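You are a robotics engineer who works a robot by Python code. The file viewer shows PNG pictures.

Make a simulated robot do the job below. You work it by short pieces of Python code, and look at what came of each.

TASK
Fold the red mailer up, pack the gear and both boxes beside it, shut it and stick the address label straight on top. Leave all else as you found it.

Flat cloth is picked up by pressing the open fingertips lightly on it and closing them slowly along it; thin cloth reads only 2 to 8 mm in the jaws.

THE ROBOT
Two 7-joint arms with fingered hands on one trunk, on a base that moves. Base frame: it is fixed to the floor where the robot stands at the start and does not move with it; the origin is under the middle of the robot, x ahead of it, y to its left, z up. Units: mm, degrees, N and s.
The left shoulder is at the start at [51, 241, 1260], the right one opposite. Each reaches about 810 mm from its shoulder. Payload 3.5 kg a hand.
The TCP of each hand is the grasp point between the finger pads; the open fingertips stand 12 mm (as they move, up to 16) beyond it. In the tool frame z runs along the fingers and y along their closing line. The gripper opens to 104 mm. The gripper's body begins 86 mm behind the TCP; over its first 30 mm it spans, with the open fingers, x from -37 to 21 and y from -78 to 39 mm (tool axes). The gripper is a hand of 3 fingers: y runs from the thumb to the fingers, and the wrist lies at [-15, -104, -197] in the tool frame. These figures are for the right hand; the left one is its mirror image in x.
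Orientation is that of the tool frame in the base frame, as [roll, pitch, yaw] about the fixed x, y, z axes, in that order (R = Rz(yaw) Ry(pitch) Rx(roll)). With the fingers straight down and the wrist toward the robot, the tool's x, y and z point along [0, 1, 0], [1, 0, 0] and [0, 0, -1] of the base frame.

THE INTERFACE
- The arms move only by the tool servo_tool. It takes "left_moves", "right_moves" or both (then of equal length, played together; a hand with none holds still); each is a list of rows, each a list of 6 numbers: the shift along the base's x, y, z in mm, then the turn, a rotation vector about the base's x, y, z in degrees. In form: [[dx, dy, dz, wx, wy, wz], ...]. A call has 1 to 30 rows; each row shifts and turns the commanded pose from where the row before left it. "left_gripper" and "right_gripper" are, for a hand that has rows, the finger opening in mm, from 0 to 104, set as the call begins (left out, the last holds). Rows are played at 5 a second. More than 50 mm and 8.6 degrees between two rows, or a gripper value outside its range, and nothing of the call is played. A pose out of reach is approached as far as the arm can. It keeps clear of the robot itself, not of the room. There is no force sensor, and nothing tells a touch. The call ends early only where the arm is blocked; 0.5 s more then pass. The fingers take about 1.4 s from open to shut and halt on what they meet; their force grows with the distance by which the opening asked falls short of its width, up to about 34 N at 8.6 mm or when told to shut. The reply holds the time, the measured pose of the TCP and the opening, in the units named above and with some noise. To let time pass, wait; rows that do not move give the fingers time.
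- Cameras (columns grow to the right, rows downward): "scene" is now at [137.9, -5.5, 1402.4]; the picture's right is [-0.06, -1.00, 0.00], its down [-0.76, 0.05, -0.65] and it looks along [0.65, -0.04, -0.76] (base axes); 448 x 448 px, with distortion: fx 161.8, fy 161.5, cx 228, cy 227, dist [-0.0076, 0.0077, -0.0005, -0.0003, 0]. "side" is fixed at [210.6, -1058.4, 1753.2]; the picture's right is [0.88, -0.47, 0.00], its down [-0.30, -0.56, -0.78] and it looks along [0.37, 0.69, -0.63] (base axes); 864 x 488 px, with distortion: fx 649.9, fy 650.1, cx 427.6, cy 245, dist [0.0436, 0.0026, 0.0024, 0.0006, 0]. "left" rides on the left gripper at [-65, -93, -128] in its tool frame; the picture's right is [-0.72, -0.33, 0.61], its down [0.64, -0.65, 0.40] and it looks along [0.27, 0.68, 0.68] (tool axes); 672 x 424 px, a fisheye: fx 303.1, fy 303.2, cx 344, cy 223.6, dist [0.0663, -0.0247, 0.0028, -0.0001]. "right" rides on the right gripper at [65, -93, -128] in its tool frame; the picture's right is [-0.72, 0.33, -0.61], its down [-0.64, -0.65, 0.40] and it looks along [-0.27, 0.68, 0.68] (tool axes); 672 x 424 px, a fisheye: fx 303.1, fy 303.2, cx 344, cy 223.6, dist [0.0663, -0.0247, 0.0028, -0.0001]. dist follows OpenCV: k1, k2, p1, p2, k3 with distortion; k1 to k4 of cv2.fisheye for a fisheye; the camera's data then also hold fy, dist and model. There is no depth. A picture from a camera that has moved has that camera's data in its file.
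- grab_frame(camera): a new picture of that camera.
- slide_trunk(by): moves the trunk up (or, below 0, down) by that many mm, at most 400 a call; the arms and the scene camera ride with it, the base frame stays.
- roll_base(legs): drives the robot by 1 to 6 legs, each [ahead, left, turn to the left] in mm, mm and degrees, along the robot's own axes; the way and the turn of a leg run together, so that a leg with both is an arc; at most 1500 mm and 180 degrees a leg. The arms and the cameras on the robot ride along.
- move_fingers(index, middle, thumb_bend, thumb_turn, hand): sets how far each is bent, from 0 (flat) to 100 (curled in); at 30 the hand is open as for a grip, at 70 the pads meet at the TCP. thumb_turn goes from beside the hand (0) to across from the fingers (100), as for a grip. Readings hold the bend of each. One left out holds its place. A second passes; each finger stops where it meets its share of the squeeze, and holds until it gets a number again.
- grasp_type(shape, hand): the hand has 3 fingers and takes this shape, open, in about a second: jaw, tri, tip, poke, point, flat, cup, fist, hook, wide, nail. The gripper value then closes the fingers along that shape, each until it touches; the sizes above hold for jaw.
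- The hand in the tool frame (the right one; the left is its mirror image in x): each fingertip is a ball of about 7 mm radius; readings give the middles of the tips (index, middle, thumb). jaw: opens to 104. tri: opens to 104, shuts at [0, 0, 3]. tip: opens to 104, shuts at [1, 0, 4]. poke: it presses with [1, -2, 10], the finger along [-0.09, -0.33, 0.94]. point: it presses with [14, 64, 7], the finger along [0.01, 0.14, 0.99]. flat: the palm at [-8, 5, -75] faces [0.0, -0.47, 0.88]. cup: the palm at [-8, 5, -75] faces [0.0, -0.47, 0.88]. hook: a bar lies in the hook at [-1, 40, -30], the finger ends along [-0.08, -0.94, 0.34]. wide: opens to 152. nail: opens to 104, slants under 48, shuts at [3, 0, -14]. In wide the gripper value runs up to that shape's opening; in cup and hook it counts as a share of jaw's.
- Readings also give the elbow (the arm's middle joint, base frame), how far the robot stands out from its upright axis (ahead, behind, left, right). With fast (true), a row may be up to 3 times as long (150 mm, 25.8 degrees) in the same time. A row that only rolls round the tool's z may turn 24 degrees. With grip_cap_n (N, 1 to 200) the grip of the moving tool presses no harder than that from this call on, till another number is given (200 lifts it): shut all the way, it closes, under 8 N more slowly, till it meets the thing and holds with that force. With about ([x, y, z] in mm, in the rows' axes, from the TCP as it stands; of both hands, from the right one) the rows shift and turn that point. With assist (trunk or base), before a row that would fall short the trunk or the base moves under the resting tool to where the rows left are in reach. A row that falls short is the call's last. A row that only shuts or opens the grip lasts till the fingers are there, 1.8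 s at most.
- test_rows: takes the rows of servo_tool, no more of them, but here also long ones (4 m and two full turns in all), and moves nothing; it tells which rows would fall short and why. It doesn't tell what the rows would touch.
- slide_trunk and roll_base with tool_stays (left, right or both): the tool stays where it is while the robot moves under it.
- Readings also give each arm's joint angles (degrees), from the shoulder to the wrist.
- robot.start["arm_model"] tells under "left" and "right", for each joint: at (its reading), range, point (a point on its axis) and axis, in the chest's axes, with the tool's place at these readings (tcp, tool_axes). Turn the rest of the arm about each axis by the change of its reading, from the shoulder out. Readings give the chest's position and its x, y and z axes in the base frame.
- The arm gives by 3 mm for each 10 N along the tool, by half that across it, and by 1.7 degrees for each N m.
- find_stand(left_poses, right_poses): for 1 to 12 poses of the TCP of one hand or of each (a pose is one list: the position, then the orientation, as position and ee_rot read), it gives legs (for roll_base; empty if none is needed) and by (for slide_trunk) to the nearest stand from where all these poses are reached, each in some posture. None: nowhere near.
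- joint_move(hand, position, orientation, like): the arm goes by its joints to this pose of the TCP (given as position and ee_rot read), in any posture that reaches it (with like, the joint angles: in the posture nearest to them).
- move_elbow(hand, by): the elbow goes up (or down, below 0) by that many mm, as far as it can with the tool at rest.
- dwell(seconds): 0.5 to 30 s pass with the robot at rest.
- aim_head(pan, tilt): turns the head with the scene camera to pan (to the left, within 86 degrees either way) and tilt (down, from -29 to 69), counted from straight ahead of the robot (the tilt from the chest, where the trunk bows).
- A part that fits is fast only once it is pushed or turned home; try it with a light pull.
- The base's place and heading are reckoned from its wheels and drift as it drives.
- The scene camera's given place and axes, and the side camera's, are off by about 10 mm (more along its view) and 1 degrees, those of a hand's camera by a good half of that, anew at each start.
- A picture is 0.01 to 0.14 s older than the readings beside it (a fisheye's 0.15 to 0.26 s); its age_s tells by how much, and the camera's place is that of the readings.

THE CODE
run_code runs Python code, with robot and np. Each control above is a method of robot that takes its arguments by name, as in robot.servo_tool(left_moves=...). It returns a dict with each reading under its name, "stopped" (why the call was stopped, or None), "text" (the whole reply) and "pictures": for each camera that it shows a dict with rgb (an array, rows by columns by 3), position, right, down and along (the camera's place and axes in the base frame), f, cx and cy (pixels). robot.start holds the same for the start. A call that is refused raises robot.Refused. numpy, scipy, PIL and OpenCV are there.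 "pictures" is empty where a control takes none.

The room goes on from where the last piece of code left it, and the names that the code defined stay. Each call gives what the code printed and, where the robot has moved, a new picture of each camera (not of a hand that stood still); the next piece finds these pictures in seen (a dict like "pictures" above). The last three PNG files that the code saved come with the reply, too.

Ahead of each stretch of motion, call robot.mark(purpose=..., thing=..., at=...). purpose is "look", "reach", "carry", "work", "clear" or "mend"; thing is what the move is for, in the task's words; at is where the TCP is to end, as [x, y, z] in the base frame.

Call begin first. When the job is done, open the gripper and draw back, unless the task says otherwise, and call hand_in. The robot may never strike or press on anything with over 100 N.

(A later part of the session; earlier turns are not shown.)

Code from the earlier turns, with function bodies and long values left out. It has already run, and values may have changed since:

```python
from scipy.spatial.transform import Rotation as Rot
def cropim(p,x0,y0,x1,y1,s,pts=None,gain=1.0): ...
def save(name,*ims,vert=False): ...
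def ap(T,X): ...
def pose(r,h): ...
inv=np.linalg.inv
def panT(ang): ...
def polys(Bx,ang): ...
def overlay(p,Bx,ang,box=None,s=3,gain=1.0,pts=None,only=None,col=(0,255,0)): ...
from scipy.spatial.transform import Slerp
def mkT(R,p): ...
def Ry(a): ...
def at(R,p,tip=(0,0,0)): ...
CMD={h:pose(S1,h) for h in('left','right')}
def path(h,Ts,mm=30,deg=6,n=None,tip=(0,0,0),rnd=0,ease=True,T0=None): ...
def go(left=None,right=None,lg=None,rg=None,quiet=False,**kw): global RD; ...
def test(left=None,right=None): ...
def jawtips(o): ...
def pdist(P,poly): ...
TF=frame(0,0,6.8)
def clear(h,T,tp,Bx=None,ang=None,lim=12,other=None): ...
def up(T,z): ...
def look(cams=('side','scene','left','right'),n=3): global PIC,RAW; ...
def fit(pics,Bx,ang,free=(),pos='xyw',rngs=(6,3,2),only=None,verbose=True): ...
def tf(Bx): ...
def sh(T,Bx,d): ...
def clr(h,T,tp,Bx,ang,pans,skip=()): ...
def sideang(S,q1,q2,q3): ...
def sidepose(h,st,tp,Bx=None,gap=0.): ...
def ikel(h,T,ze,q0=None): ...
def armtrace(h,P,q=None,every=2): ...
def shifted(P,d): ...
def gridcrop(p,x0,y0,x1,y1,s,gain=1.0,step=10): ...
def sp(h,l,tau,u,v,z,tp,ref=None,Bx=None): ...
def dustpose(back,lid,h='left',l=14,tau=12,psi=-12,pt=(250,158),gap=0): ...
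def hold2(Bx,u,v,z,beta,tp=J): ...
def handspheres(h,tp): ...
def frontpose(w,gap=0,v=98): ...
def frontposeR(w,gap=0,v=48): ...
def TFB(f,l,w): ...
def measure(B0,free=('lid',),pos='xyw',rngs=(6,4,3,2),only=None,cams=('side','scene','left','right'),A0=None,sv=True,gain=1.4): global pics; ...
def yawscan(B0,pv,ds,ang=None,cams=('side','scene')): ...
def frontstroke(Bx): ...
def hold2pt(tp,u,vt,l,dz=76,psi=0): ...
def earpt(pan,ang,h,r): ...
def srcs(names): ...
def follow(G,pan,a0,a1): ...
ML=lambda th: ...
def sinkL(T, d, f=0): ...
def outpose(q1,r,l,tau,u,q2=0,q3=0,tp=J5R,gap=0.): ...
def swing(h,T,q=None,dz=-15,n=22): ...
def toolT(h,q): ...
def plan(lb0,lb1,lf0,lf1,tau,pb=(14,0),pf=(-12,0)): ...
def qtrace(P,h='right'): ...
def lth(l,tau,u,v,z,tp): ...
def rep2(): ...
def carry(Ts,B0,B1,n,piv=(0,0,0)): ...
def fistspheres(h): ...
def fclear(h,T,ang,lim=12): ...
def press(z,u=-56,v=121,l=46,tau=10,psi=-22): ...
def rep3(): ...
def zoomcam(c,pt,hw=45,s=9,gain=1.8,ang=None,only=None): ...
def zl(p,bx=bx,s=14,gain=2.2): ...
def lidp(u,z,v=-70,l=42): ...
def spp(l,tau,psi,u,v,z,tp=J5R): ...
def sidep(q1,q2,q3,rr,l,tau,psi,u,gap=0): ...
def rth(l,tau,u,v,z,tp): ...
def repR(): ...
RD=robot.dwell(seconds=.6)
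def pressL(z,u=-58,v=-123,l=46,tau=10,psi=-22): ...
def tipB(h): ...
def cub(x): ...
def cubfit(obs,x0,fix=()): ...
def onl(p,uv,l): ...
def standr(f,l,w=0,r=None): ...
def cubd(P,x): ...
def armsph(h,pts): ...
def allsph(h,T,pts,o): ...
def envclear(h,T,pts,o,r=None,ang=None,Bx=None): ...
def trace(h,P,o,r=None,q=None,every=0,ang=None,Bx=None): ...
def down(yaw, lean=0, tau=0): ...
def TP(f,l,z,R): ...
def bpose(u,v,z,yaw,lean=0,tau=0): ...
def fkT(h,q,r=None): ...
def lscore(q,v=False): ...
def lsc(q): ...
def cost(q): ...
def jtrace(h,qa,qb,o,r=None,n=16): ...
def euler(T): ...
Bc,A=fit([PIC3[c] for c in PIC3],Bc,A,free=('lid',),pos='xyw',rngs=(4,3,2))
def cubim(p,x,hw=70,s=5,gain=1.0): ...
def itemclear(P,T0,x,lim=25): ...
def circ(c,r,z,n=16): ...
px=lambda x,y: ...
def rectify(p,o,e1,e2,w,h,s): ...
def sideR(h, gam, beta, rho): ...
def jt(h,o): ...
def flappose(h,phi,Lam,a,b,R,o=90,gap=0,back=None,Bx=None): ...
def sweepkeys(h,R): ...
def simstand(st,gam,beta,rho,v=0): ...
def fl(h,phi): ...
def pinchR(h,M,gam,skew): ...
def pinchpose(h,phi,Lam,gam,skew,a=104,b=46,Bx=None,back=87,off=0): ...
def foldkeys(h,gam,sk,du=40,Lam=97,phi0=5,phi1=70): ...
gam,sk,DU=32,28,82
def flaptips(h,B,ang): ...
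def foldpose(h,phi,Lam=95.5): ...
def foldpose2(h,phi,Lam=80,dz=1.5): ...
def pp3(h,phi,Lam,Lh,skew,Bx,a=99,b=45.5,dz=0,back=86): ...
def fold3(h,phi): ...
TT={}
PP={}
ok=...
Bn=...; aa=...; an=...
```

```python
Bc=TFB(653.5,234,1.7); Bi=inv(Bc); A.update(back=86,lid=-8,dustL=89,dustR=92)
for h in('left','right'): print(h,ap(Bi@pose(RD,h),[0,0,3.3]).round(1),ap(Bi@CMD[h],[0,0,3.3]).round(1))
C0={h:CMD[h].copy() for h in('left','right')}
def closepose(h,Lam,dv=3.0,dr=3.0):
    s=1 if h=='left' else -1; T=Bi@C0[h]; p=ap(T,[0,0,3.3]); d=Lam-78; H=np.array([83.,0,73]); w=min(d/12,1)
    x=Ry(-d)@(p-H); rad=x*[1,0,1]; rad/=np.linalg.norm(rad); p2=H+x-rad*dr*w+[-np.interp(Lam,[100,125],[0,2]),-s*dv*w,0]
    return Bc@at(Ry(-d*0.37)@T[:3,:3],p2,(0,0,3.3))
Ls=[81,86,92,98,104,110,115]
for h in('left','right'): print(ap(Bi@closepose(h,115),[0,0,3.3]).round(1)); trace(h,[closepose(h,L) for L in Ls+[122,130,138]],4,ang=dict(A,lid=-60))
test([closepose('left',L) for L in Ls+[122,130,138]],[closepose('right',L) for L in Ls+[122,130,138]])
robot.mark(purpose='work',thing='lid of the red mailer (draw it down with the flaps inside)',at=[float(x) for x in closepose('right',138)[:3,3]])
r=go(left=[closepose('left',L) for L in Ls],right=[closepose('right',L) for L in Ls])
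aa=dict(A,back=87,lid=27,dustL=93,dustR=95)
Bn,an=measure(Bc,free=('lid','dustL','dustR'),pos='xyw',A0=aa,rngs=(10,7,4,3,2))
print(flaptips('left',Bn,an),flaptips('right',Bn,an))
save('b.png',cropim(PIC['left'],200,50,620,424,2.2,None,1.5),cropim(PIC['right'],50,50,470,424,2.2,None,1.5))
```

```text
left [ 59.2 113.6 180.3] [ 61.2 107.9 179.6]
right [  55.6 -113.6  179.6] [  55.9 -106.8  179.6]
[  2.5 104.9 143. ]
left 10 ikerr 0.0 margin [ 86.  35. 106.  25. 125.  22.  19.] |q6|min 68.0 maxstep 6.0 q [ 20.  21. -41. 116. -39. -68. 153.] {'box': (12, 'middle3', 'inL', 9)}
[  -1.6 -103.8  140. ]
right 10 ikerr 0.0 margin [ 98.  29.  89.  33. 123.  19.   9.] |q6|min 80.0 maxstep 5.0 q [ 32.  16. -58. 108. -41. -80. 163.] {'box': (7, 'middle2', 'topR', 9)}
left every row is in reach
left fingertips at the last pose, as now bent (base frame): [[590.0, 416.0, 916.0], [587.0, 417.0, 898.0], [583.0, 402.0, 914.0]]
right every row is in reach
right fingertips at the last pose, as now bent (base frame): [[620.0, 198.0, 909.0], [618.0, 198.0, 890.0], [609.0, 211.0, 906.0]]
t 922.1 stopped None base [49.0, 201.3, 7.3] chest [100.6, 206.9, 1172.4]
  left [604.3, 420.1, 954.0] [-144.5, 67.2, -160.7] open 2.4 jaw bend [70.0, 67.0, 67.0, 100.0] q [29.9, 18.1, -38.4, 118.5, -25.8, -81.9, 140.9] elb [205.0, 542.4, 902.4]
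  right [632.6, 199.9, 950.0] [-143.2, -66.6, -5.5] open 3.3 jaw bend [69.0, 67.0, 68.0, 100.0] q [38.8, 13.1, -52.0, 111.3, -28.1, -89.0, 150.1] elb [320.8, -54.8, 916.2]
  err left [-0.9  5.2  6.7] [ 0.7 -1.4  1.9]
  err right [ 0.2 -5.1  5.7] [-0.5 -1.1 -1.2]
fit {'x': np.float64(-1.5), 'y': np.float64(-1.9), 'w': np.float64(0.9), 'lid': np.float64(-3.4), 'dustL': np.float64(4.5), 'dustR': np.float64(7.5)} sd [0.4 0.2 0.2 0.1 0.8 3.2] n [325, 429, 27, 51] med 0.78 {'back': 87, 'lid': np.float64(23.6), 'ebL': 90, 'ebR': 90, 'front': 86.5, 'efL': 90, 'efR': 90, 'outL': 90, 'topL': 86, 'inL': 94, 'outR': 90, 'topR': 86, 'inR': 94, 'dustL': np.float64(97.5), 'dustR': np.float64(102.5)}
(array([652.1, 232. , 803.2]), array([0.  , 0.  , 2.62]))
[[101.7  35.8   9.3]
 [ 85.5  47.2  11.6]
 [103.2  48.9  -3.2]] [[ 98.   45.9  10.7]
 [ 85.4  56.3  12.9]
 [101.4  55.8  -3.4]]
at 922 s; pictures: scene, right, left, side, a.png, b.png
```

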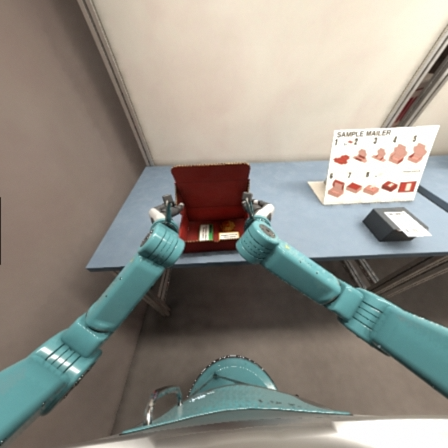

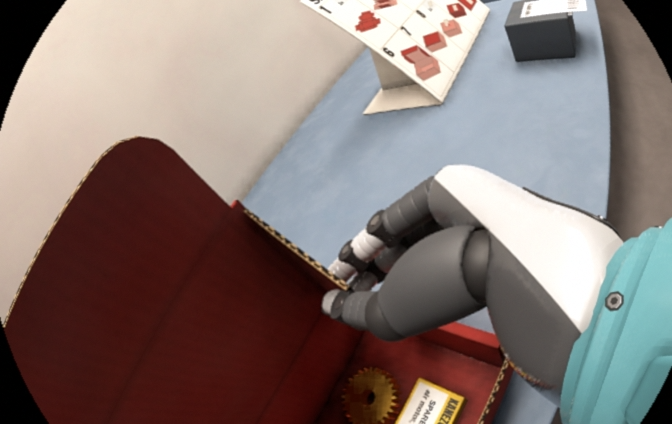

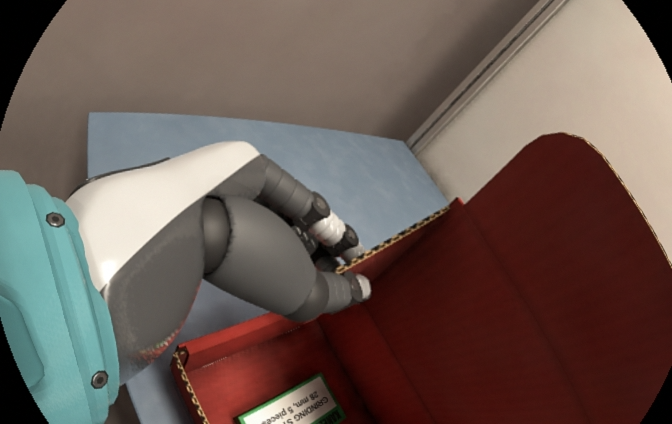

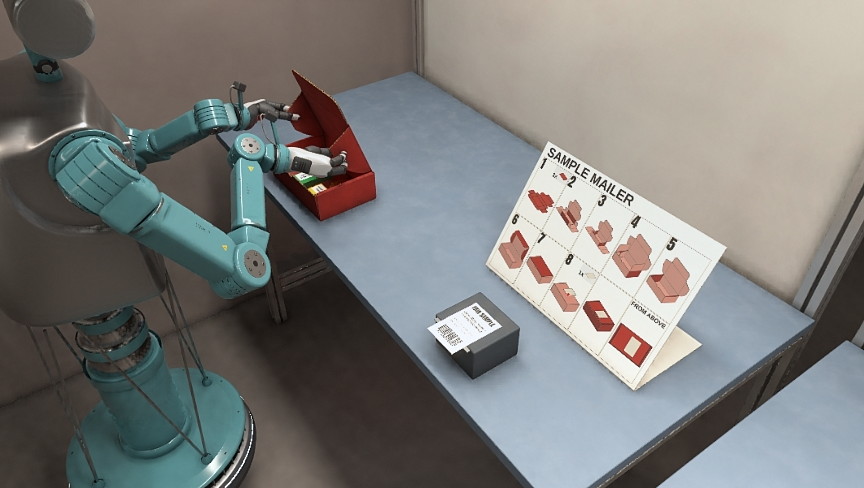

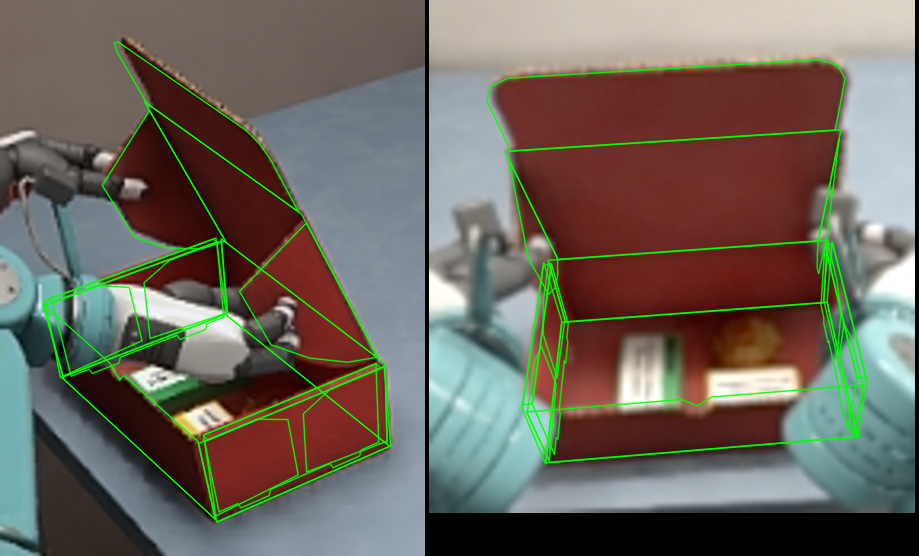

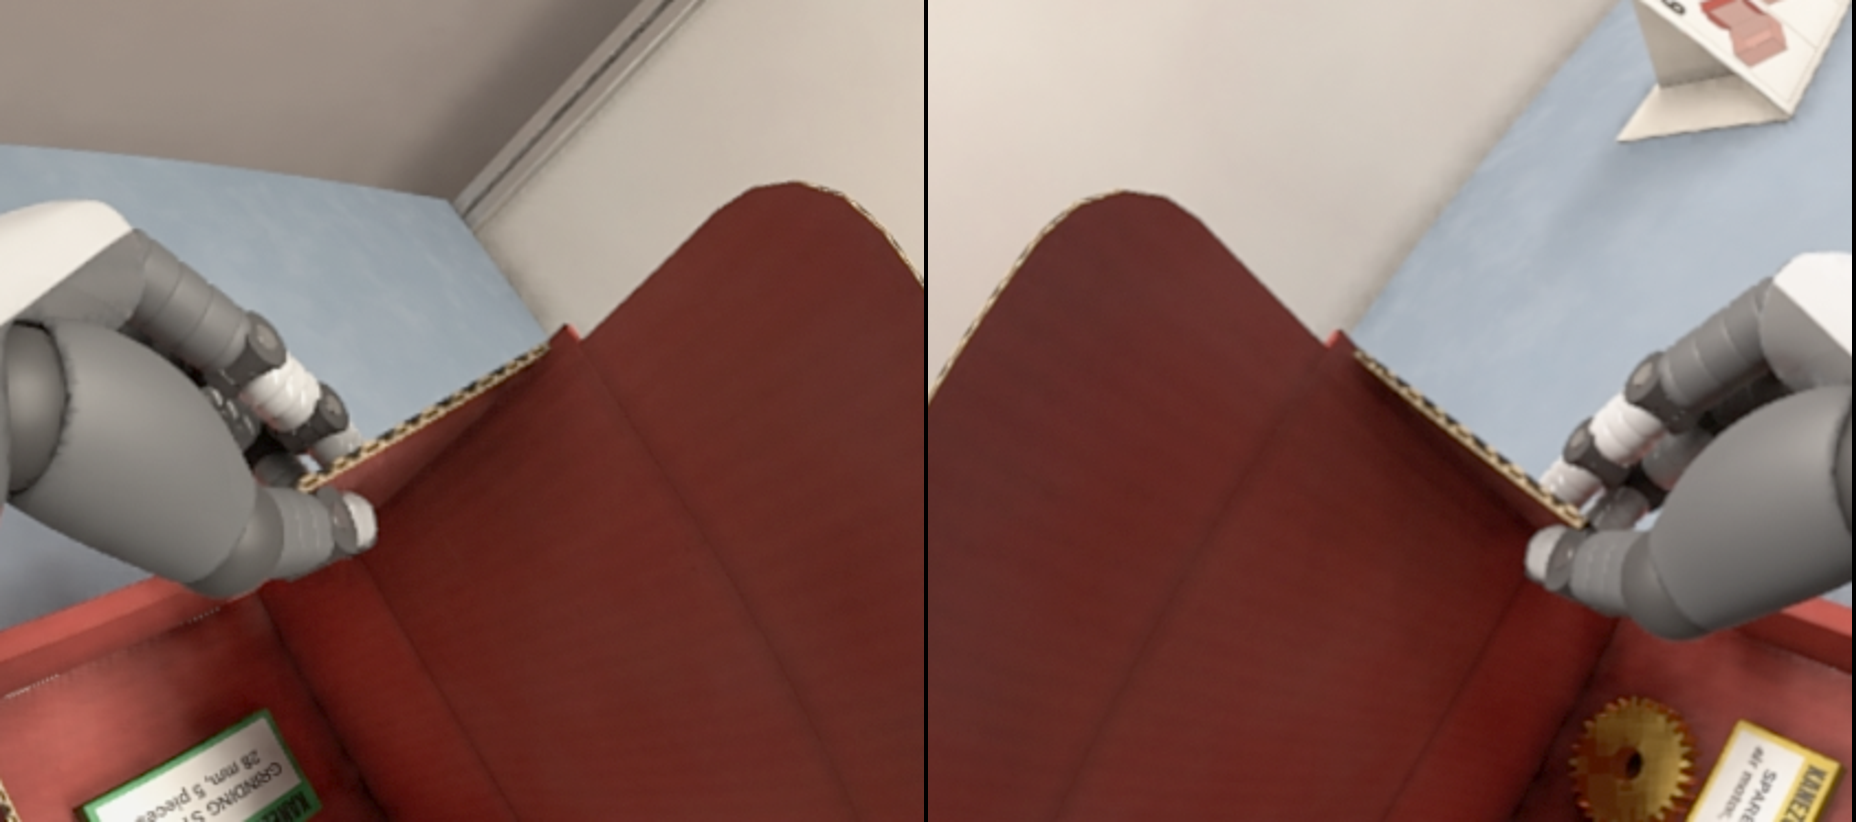

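```python
def closepose(h,Lam,dv=3.0):
    s=1 if h=='left' else -1; T=Bi@C0[h]; p=ap(T,[0,0,3.3]); d=Lam-78; H=np.array([83.,0,73]); dr=np.interp(Lam,[115,130],[3,0])
    x=Ry(-d)@(p-H); rad=x*[1,0,1]; rad/=np.linalg.norm(rad); p2=H+x-rad*dr+[-np.interp(Lam,[100,125],[0,2]),-s*(dv-np.interp(Lam,[115,140],[0,2])),0]
    return Bc@at(Ry(-(37*0.37+(Lam-115)*0.2))@T[:3,:3],p2,(0,0,3.3))
Ls=[119,124,129,134,138]
r=go(left=[closepose('left',L) for L in Ls],right=[closepose('right',L) for L in Ls])
print(tipB('left'),tipB('right'))
aa=dict(A,back=87,lid=47,dustL=94,dustR=97)
Bn,an=measure(Bn,free=('lid','dustL','dustR'),pos='xyw',A0=aa,rngs=(10,7,4,3,2))
print(flaptips('left',Bn,an),flaptips('right',Bn,an))
save('b.png',cropim(PIC['left'],200,50,620,424,2.2,None,1.5),cropim(PIC['right'],50,50,470,424,2.2,None,1.5))
save('c.png',cropim(PIC['side'],260,90,400,230,7,None,1.4))
```

```text
t 923.7 stopped None base [49.0, 201.3, 7.3] chest [100.8, 206.7, 1172.2]
  left [577.9, 416.4, 916.4] [-142.4, 71.5, -159.1] open 3.1 jaw bend [69.0, 67.0, 67.0, 100.0] q [21.0, 20.3, -40.8, 118.2, -36.2, -73.3, 149.1] elb [157.4, 543.8, 893.0]
  right [609.3, 196.4, 909.1] [-139.8, -70.7, -8.6] open 3.5 jaw bend [70.0, 69.0, 67.0, 100.0] q [29.4, 13.8, -52.9, 110.4, -39.4, -81.1, 155.8] elb [277.7, -63.4, 894.7]
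  err left [-2.5  3.3  4.9] [ 0.7 -1.2  1.5]
  err right [-0.3 -3.4  2.2] [-0.3 -0.7 -1.1]
[[-18.6 117.2 118.1]
 [-22.3 117.7  98.7]
 [-29.  103.2 115.8]] [[ -20.7 -115.5  109.3]
 [ -26.6 -114.8   92.7]
 [ -27.7 -100.5  108.1]]
fit {'x': np.float64(-3.6), 'y': np.float64(-1.3), 'w': np.float64(0.5), 'lid': np.float64(-3.6), 'dustL': np.float64(7.7), 'dustR': np.float64(5.6)} sd [0.3 0.2 0.2 0.2 0.6 2. ] n [444, 329, 35, 54] med 0.79 {'back': 87, 'lid': np.float64(43.4), 'ebL': 90, 'ebR': 90, 'front': 86.5, 'efL': 90, 'efR': 90, 'outL': 90, 'topL': 86, 'inL': 94, 'outR': 90, 'topR': 86, 'inR': 94, 'dustL': np.float64(101.7), 'dustR': np.float64(102.6)}
(array([648.5, 230.5, 803.2]), array([0.  , 0.  , 3.11]))
[[94.3 38.8 15. ]
 [82.  53.8 18.7]
 [99.6 51.1  3.5]] [[92.7 51.9  9.4]
 [83.9 67.  11.9]
 [96.2 60.9 -4.1]]
at 924 s; pictures: scene, right, left, side, a.png, b.png, c.png
```

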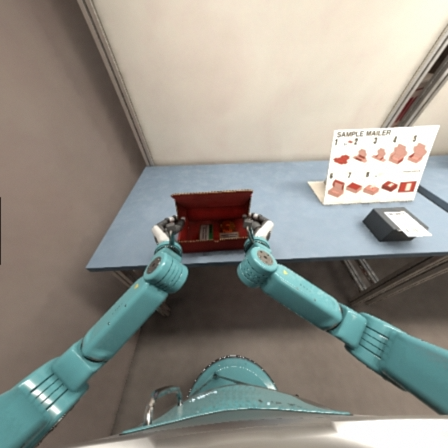

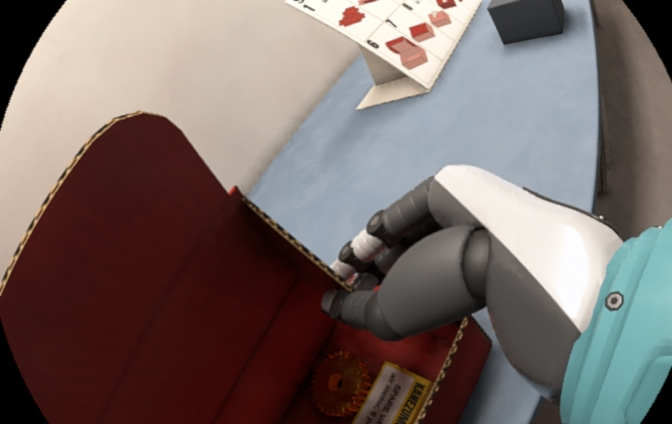

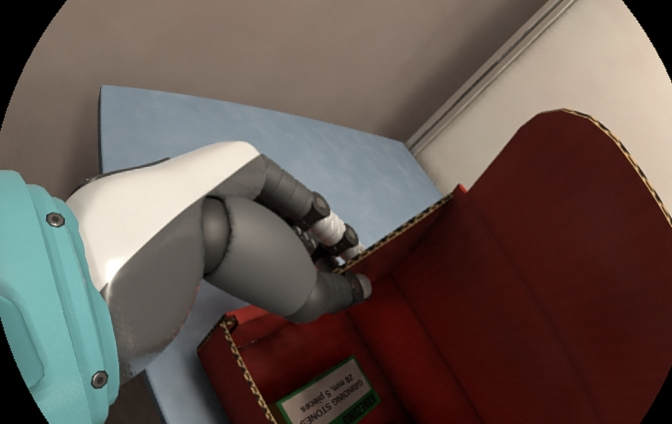

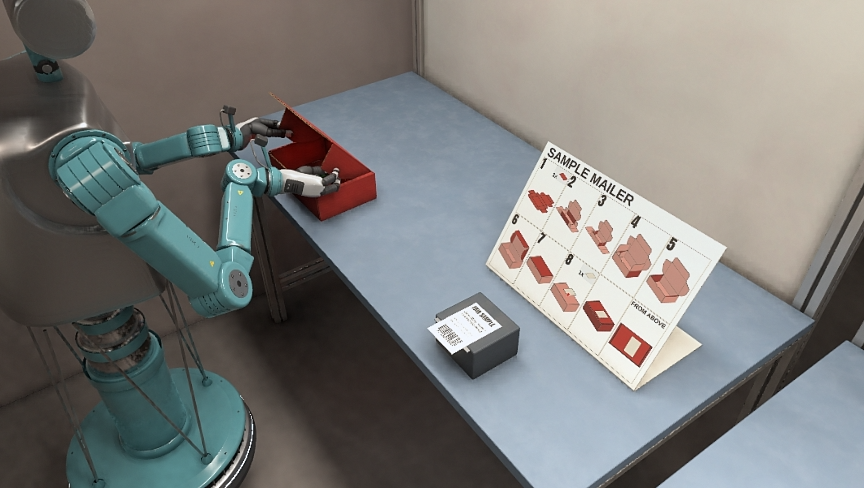

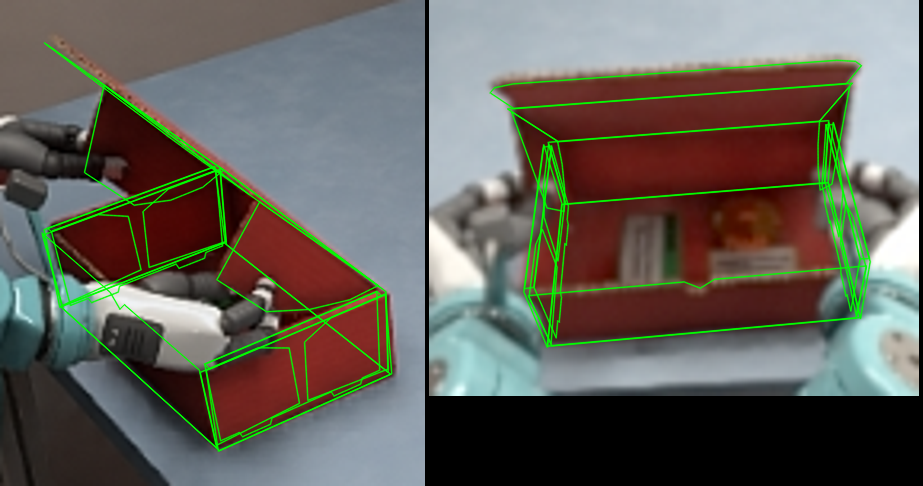

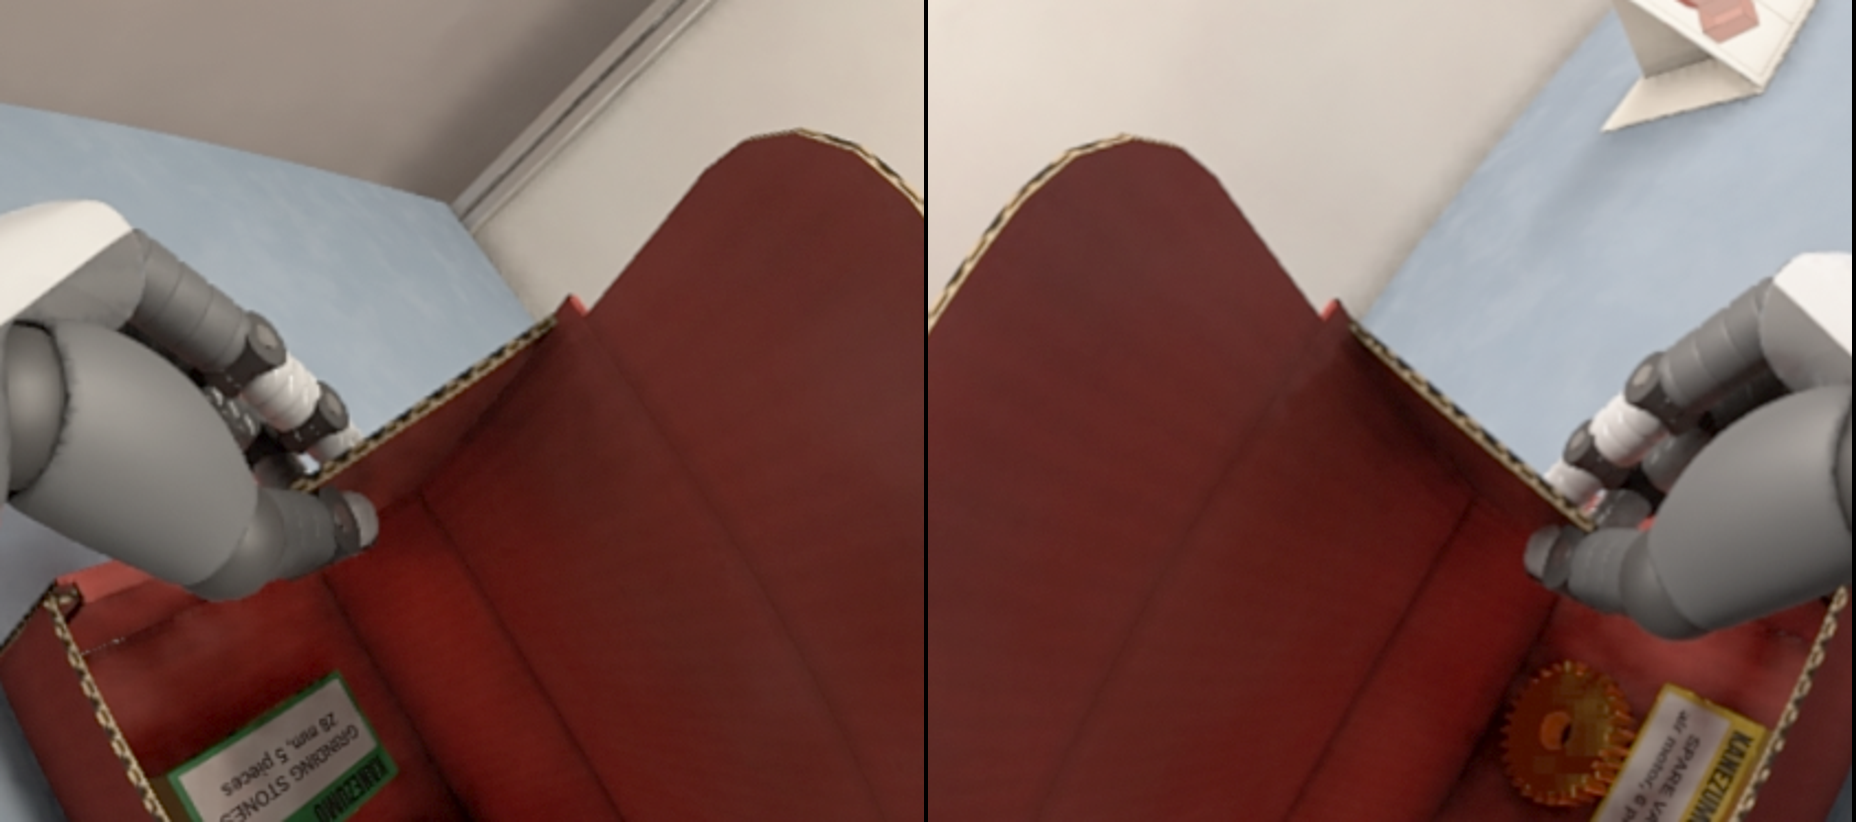

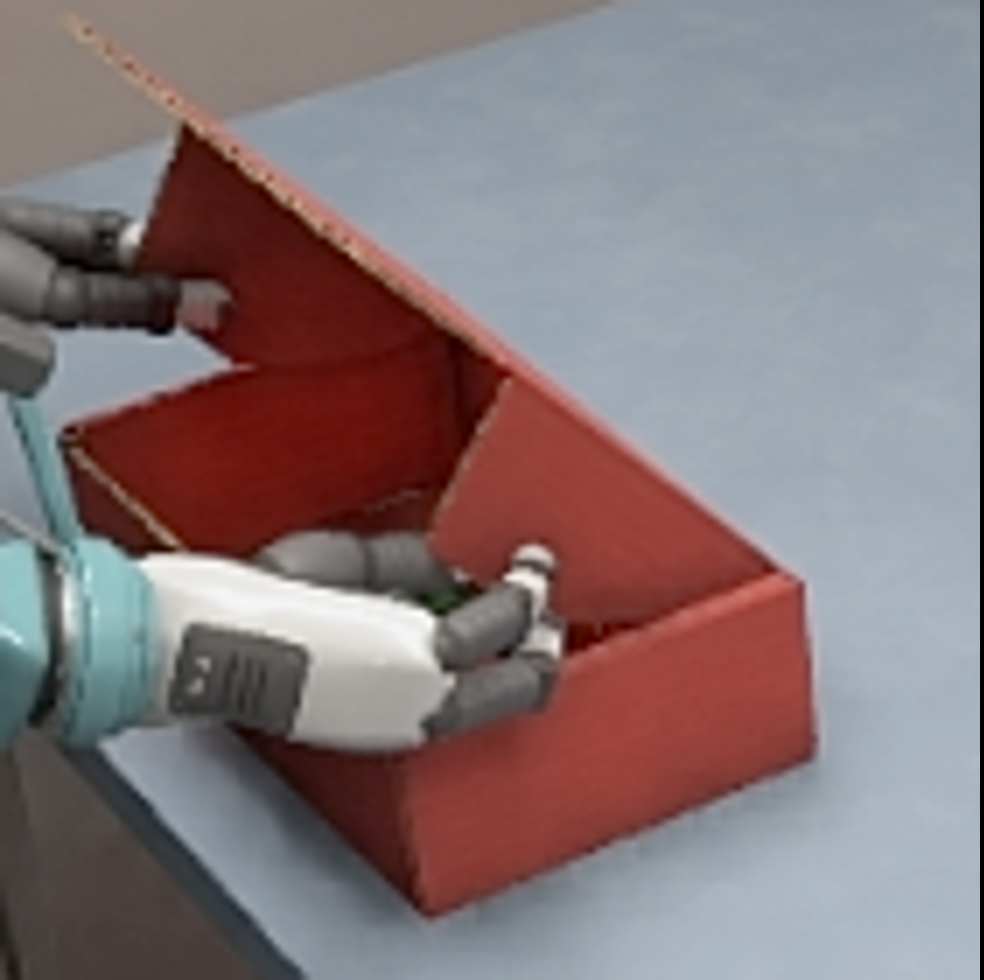

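```python
Bc=TFB(649,231.5,2.9); Bi=inv(Bc); A.update(back=87,lid=43.5,dustL=87,dustR=87,tuck=0)
def lidtouch(h,R,Lam,a,v,gap=0,pan='lid',tuck=0,o=0,Bx=None,back=None,ref=None):
    back=np.interp(Lam,[130,160],[87,89]) if back is None else back
    ang=dict(A,back=back,lid=Lam-back,tuck=tuck); M=panT(ang)[pan]; tp=jt(h,o); x0=152 if pan=='lid' else 306
    T=at(R,ap(M,[x0+a,v,-9-gap]),tp.mean(0) if ref is None else tp[ref]); z=ap(inv(M)@T,tp)[:,2].max(); T[:3,3]+=M[:3,2]*(-9-gap-z)
    return (Bc if Bx is None else Bx)@T,ang
def bR(yaw,tilt,tau=0): return Ry(tilt)@TF[:3,:3].T@down(yaw,0,tau)
for yaw,tilt in((35,10),(50,8),(25,14)):
    R=bR(yaw,tilt); T,ang=lidtouch('right',R,130.5,68,-18,ref=2); print(yaw,tilt,ap(Bi@T,jawtips(0)).round().tolist(),clear('right',T,jawtips(0),Bc,ang,lim=40))
    P,rr,nm=handspheres('right',jawtips(0)); d=np.minimum(pdist(ap(T,P),polys(Bc,ang)['lid']),pdist(ap(T,P),polys(Bc,ang)['tuck']))-rr-1; print({n:round(d[[i for i,x in enumerate(nm) if x==n]].min()) for n in set(nm)})
    R1=sh(CMD['right'],Bc,(0,-9,0)); R2=sh(R1,Bc,(-42,-12,4)); sl=Slerp([0,1],Rot.from_matrix([R1[:3,:3],T[:3,:3]]))
    W=[R2,mkT(sl(.25).as_matrix(),ap(Bc,[-55,-185,150])),mkT(sl(.7).as_matrix(),ap(Bc,[35,-180,200])),lidtouch('right',R,130.5,72,-70,gap=32,ref=2)[0],lidtouch('right',R,130.5,68,-18,gap=10,ref=2)[0]]
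    P=path('right',W,mm=35,deg=7,rnd=20,T0=R1); q=trace('right',P,20,every=4)
```

```text
35 10 [[52.0, -4.0, 127.0], [62.0, -18.0, 125.0], [44.0, -18.0, 130.0]] {'lid': (-1, 'thumb3'), 'tuck': (27, 'cam')}
{'index2': 19, 'cam': 27, 'index3': 5, 'thumb3': -1, 'thumb2': 4, 'wrist': 64, 'middle1': 51, 'flange': 57, 'middle3': 11, 'thumb1': 21, 'middle2': 26, 'palm': 59, 'index1': 38}
0 elb [ 254. -114.  894.] wr [395. 116. 969.] q [ 27.  17. -53. 116. -38. -81. 155.] 0.0 (8, 'index3', 'dustR') (377, 'middle1')
4 elb [ 261. -231.  957.] wr [ 396.    6. 1021.] q [ 32.  42. -49. 131. -12. -72. 137.] 0.0 (38, 'thumb3', 'dustR') (344, 'middle1')
8 elb [ 300. -270. 1034.] wr [ 464.  -48. 1079.] q [ 52.  52. -52. 122.  22. -56. 108.] 0.0 (50, 'thumb3', 'dustR') (324, 'middle1')
12 elb [ 355. -250. 1085.] wr [ 554.  -63. 1142.] q [ 73.  47. -60. 102.  57. -54.  63.] 0.0 (57, 'thumb3', 'dustR') (319, 'middle1')
16 elb [ 420. -166. 1112.] wr [ 635.    3. 1168.] q [ 84.  29. -66.  77.  72. -63.  27.] 0.0 (28, 'thumb3', 'lid') (357, 'flange')
20 elb [ 447.  -29. 1132.] wr [ 675.  131. 1154.] q [ 90.   2. -71.  45.  74. -67.   4.] 0.0 (11, 'thumb3', 'lid') (424, 'wrist')
21 elb [ 446.  -20. 1129.] wr [ 670.  147. 1148.] q [ 90.   1. -72.  45.  73. -67.   6.] 0.0 (4, 'thumb3', 'lid') (438, 'wrist')
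right 22 ikerr 0.0 margin [80. 24. 75. 13. 88. 33. 17.] |q6|min 52.0 maxstep 12.0 q [ 90.   1. -72.  45.  73. -67.   6.] {'box': (4, 'thumb3', 'lid', 21)}
50 8 [[49.0, -3.0, 128.0], [61.0, -14.0, 126.0], [44.0, -18.0, 130.0]] {'lid': (-1, 'thumb3'), 'tuck': (23, 'cam')}
{'index2': 15, 'cam': 23, 'index3': 3, 'thumb3': -1, 'thumb2': 5, 'wrist': 69, 'middle1': 49, 'flange': 61, 'middle3': 11, 'thumb1': 21, 'middle2': 25, 'palm': 58, 'index1': 33}
0 elb [ 254. -114.  894.] wr [395. 116. 969.] q [ 27.  17. -53. 116. -38. -81. 155.] 0.0 (8, 'index3', 'dustR') (377, 'middle1')
4 elb [ 256. -230.  954.] wr [ 392.    9. 1008.] q [ 31.  42. -50. 130. -17. -69. 140.] 0.0 (33, 'thumb3', 'dustR') (346, 'middle1')
8 elb [ 284. -281. 1035.] wr [ 451.  -58. 1056.] q [ 49.  56. -55. 124.  13. -48. 116.] 0.0 (51, 'thumb3', 'dustR') (326, 'middle1')
12 elb [ 333. -275. 1095.] wr [ 535.  -82. 1112.] q [ 74.  54. -68. 106.  56. -38.  68.] 0.0 (56, 'thumb3', 'lid') (319, 'middle1')
16 elb [ 393. -217. 1119.] wr [ 620.  -57. 1157.] q [ 85.  40. -70.  83.  85. -50.  20.] 0.0 (50, 'thumb3', 'lid') (330, 'flange')
20 elb [ 445.  -93. 1137.] wr [ 685.   48. 1162.] q [ 91.  15. -74.  52.  90. -64. -11.] 0.0 (25, 'thumb3', 'lid') (358, 'wrist')
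23 elb [ 447.  -18. 1138.] wr [ 683.  131. 1144.] q [ 92.   0. -76.  39.  89. -64. -16.] 0.0 (5, 'thumb3', 'lid') (418, 'wrist')
right 24 ikerr 0.0 margin [77. 23. 71. 14. 73. 34. 17.] |q6|min 38.0 maxstep 15.0 q [ 92.   0. -76.  39.  89. -64. -16.] {'box': (5, 'thumb3', 'lid', 23)}
25 14 [[54.0, -6.0, 126.0], [61.0, -22.0, 124.0], [44.0, -18.0, 130.0]] {'lid': (-1, 'thumb3'), 'tuck': (38, 'cam')}
{'index2': 21, 'cam': 38, 'index3': 6, 'thumb3': -1, 'thumb2': 5, 'wrist': 71, 'middle1': 52, 'flange': 61, 'middle3': 9, 'thumb1': 22, 'middle2': 25, 'palm': 65, 'index1': 41}
0 elb [ 254. -114.  894.] wr [395. 116. 969.] q [ 27.  17. -53. 116. -38. -81. 155.] 0.0 (8, 'index3', 'dustR') (377, 'middle1')
4 elb [ 264. -224.  954.] wr [ 398.   11. 1027.] q [ 33.  40. -48. 131. -10. -75. 136.] 0.0 (38, 'thumb3', 'dustR') (344, 'middle1')
8 elb [ 307. -260. 1025.] wr [ 467.  -40. 1090.] q [ 52.  49. -49. 123.  24. -63. 108.] 0.0 (49, 'thumb3', 'dustR') (324, 'middle1')
12 elb [ 364. -236. 1074.] wr [ 557.  -50. 1153.] q [ 71.  44. -55. 102.  54. -64.  68.] 0.0 (56, 'thumb3', 'dustR') (317, 'middle1')
16 elb [ 425. -149. 1107.] wr [ 639.   19. 1176.] q [ 83.  25. -62.  75.  65. -71.  36.] 0.0 (27, 'thumb3', 'lid') (361, 'palm')
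20 elb [ 445.   -7. 1134.] wr [ 679.  145. 1158.] q [ 90.  -2. -67.  39.  67. -72.  13.] 0.0 (10, 'thumb3', 'lid') (435, 'wrist')
21 elb [ 444.    2. 1132.] wr [ 674.  160. 1153.] q [ 90.  -4. -68.  39.  67. -72.  14.] 0.0 (4, 'thumb3', 'lid') (448, 'wrist')
right 22 ikerr 0.0 margin [79. 19. 79. 13. 96. 33. 17.] |q6|min 62.0 maxstep 13.0 q [ 90.  -4. -68.  39.  67. -72.  14.] {'box': (4, 'thumb3', 'lid', 21)}
at 924 s; pictures: none, as the robot has not moved
```

```python
R1=sh(CMD['right'],Bc,(0,-10,0)); L1=sh(CMD['left'],Bc,(0,10,-1))
r=go(left=path('left',[L1],n=2,ease=False),right=path('right',[R1],n=2,ease=False),quiet=True)
look(('side',),n=2); im0=cropim(PIC['side'],260,90,400,230,6,None,1.4)
robot.mark(purpose='clear',thing='right dust flap of the red mailer',at=[float(x) for x in sh(R1,Bc,(-42,-12,4))[:3,3]])
r=go(right=[R1],rg=22)
print(tipB('left'),tipB('right'))
Bn,an=measure(Bc,free=('lid','dustL','dustR'),pos='xyw',rngs=(8,5,3,2))
print(flaptips('left',Bn,an),flaptips('right',Bn,an))
save('c.png',im0,cropim(PIC['side'],260,90,400,230,6,None,1.4))
```

```text
t 925.9 stopped None base [49.0, 201.3, 7.3] chest [101.3, 207.6, 1171.4]
  right [611.4, 189.4, 905.8] [-139.3, -69.9, -8.1] open 20.6 jaw bend [62.0, 61.0, 62.0, 100.0] q [28.7, 15.7, -51.7, 111.5, -37.1, -79.5, 155.3] elb [273.7, -74.6, 898.0]
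  err left [-1.2  0.2  3.4] [ 0.5 -0.5  0.8]
  err right [ 0.1 -0.5 -1.1] [-0.   0.  -0.2]
[[-11.9 124.  116.2]
 [-15.5 125.3 100.8]
 [-19.8 111.9 115.8]] [[ -13.7 -130.5  103.1]
 [ -19.6 -128.8   87.1]
 [ -29.1  -97.   106.2]]
fit {'x': np.float64(-3.4), 'y': np.float64(-0.5), 'w': np.float64(-4.8), 'lid': np.float64(-5.2), 'dustL': np.float64(7.8), 'dustR': np.float64(8.5)} sd [0.3 0.2 0.1 0.2 0.8 0.4] n [451, 407, 47, 70] med 0.82 {'back': 87, 'lid': np.float64(38.3), 'ebL': 90, 'ebR': 90, 'front': 86.5, 'efL': 90, 'efR': 90, 'outL': 90, 'topL': 86, 'inL': 94, 'outR': 90, 'topR': 86, 'inR': 94, 'dustL': np.float64(94.8), 'dustR': np.float64(95.5)}
(array([645.7, 230.8, 803.2]), array([ 0.  ,  0.  , -1.94]))
[[93.7 56.2 14.2]
 [83.3 68.1 16.2]
 [97.3 63.1  2. ]] [[71.5 47.  21. ]
 [62.  61.2 21.1]
 [84.7 63.  -9.7]]
at 926 s; pictures: scene, right, left, side, a.png, c.png
```

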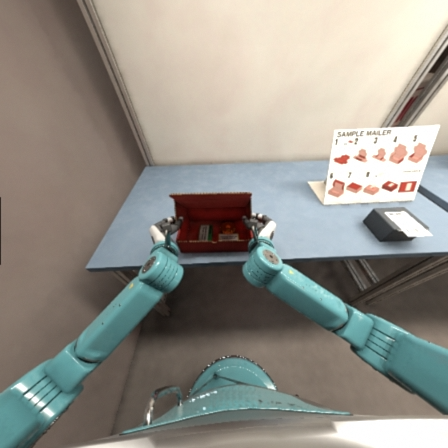

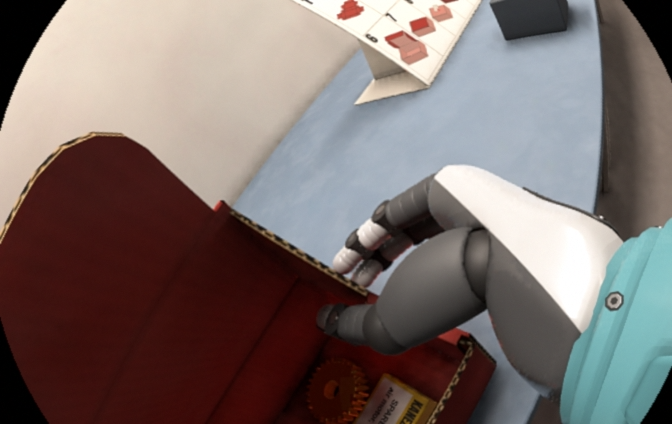

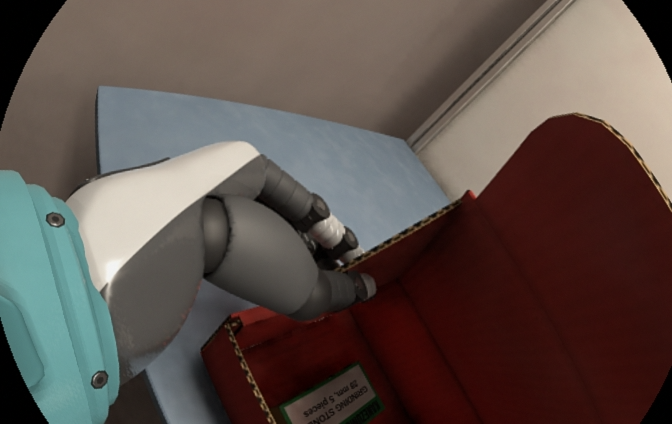

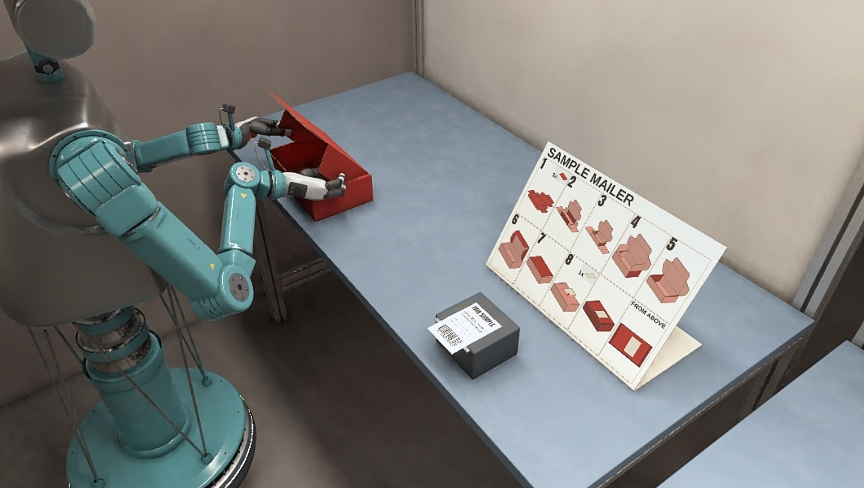

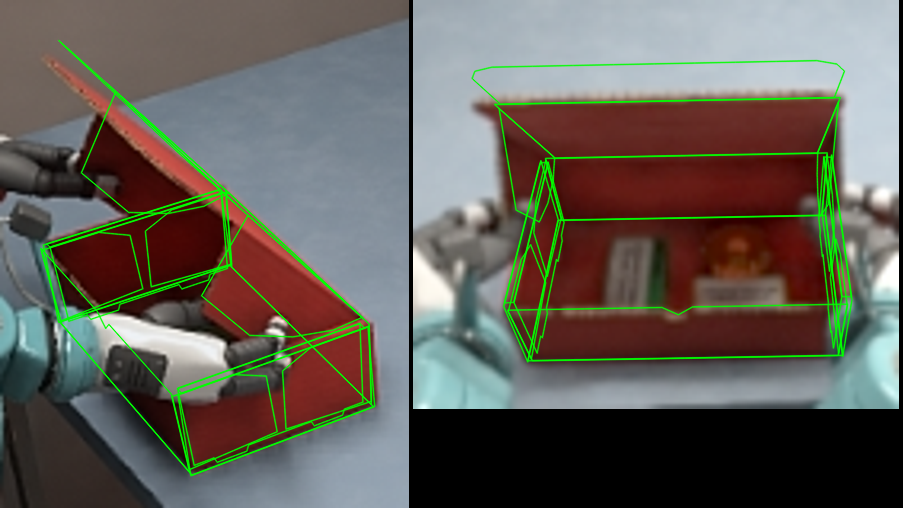

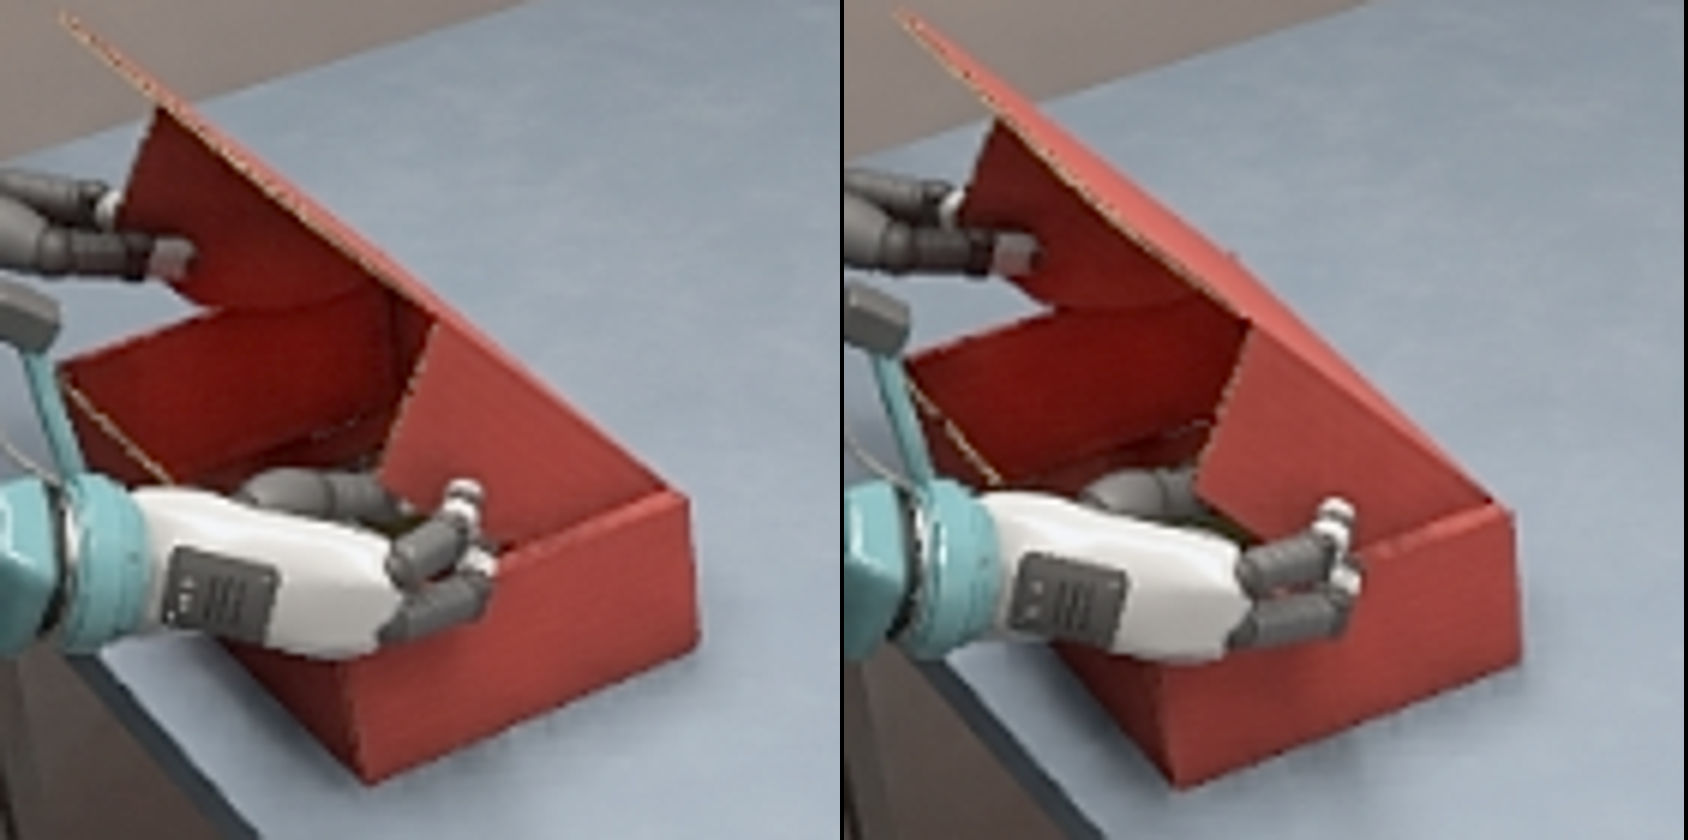

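```python
pics=[PIC[c] for c in PIC]
Bn,an=fit(pics,TFB(645,231,-2),dict(A,lid=45,dustL=86,dustR=86),free=('lid','dustL','dustR'),pos='xyw',rngs=(4,3,2)); print(tf(Bn))
print(flaptips('left',Bn,an),flaptips('right',Bn,an))
save('a.png',overlay(PIC['side'],Bn,an,s=5),overlay(PIC['scene'],Bn,an,s=6,gain=1.3))
save('b.png',overlay(PIC['left'],Bn,an,box=(180,90,620,424),s=2.1,gain=1.5),overlay(PIC['right'],Bn,an,box=(80,90,520,424),s=2.1,gain=1.5))
```

```text
fit {'x': np.float64(1.2), 'y': np.float64(-0.3), 'w': np.float64(-0.5), 'lid': np.float64(-1.2), 'dustL': np.float64(6.3), 'dustR': np.float64(3.2)} sd [0.3 0.2 0.2 0.2 0.7 1.3] n [371, 398, 43, 58] med 0.77 {'back': 87, 'lid': np.float64(43.8), 'ebL': 90, 'ebR': 90, 'front': 86.5, 'efL': 90, 'efR': 90, 'outL': 90, 'topL': 86, 'inL': 94, 'outR': 90, 'topR': 86, 'inR': 94, 'dustL': np.float64(92.3), 'dustR': np.float64(89.2)}
(array([646.2, 230.7, 803.2]), array([ 0.  ,  0.  , -2.46]))
[[ 99.7  48.9  11.3]
 [ 90.5  61.9  12.8]
 [103.8  54.9  -1.3]] [[ 75.4  41.6  15.7]
 [ 67.3  56.5  14.2]
 [ 89.9  53.1 -16.4]]
at 926 s; pictures: a.png, b.png
```

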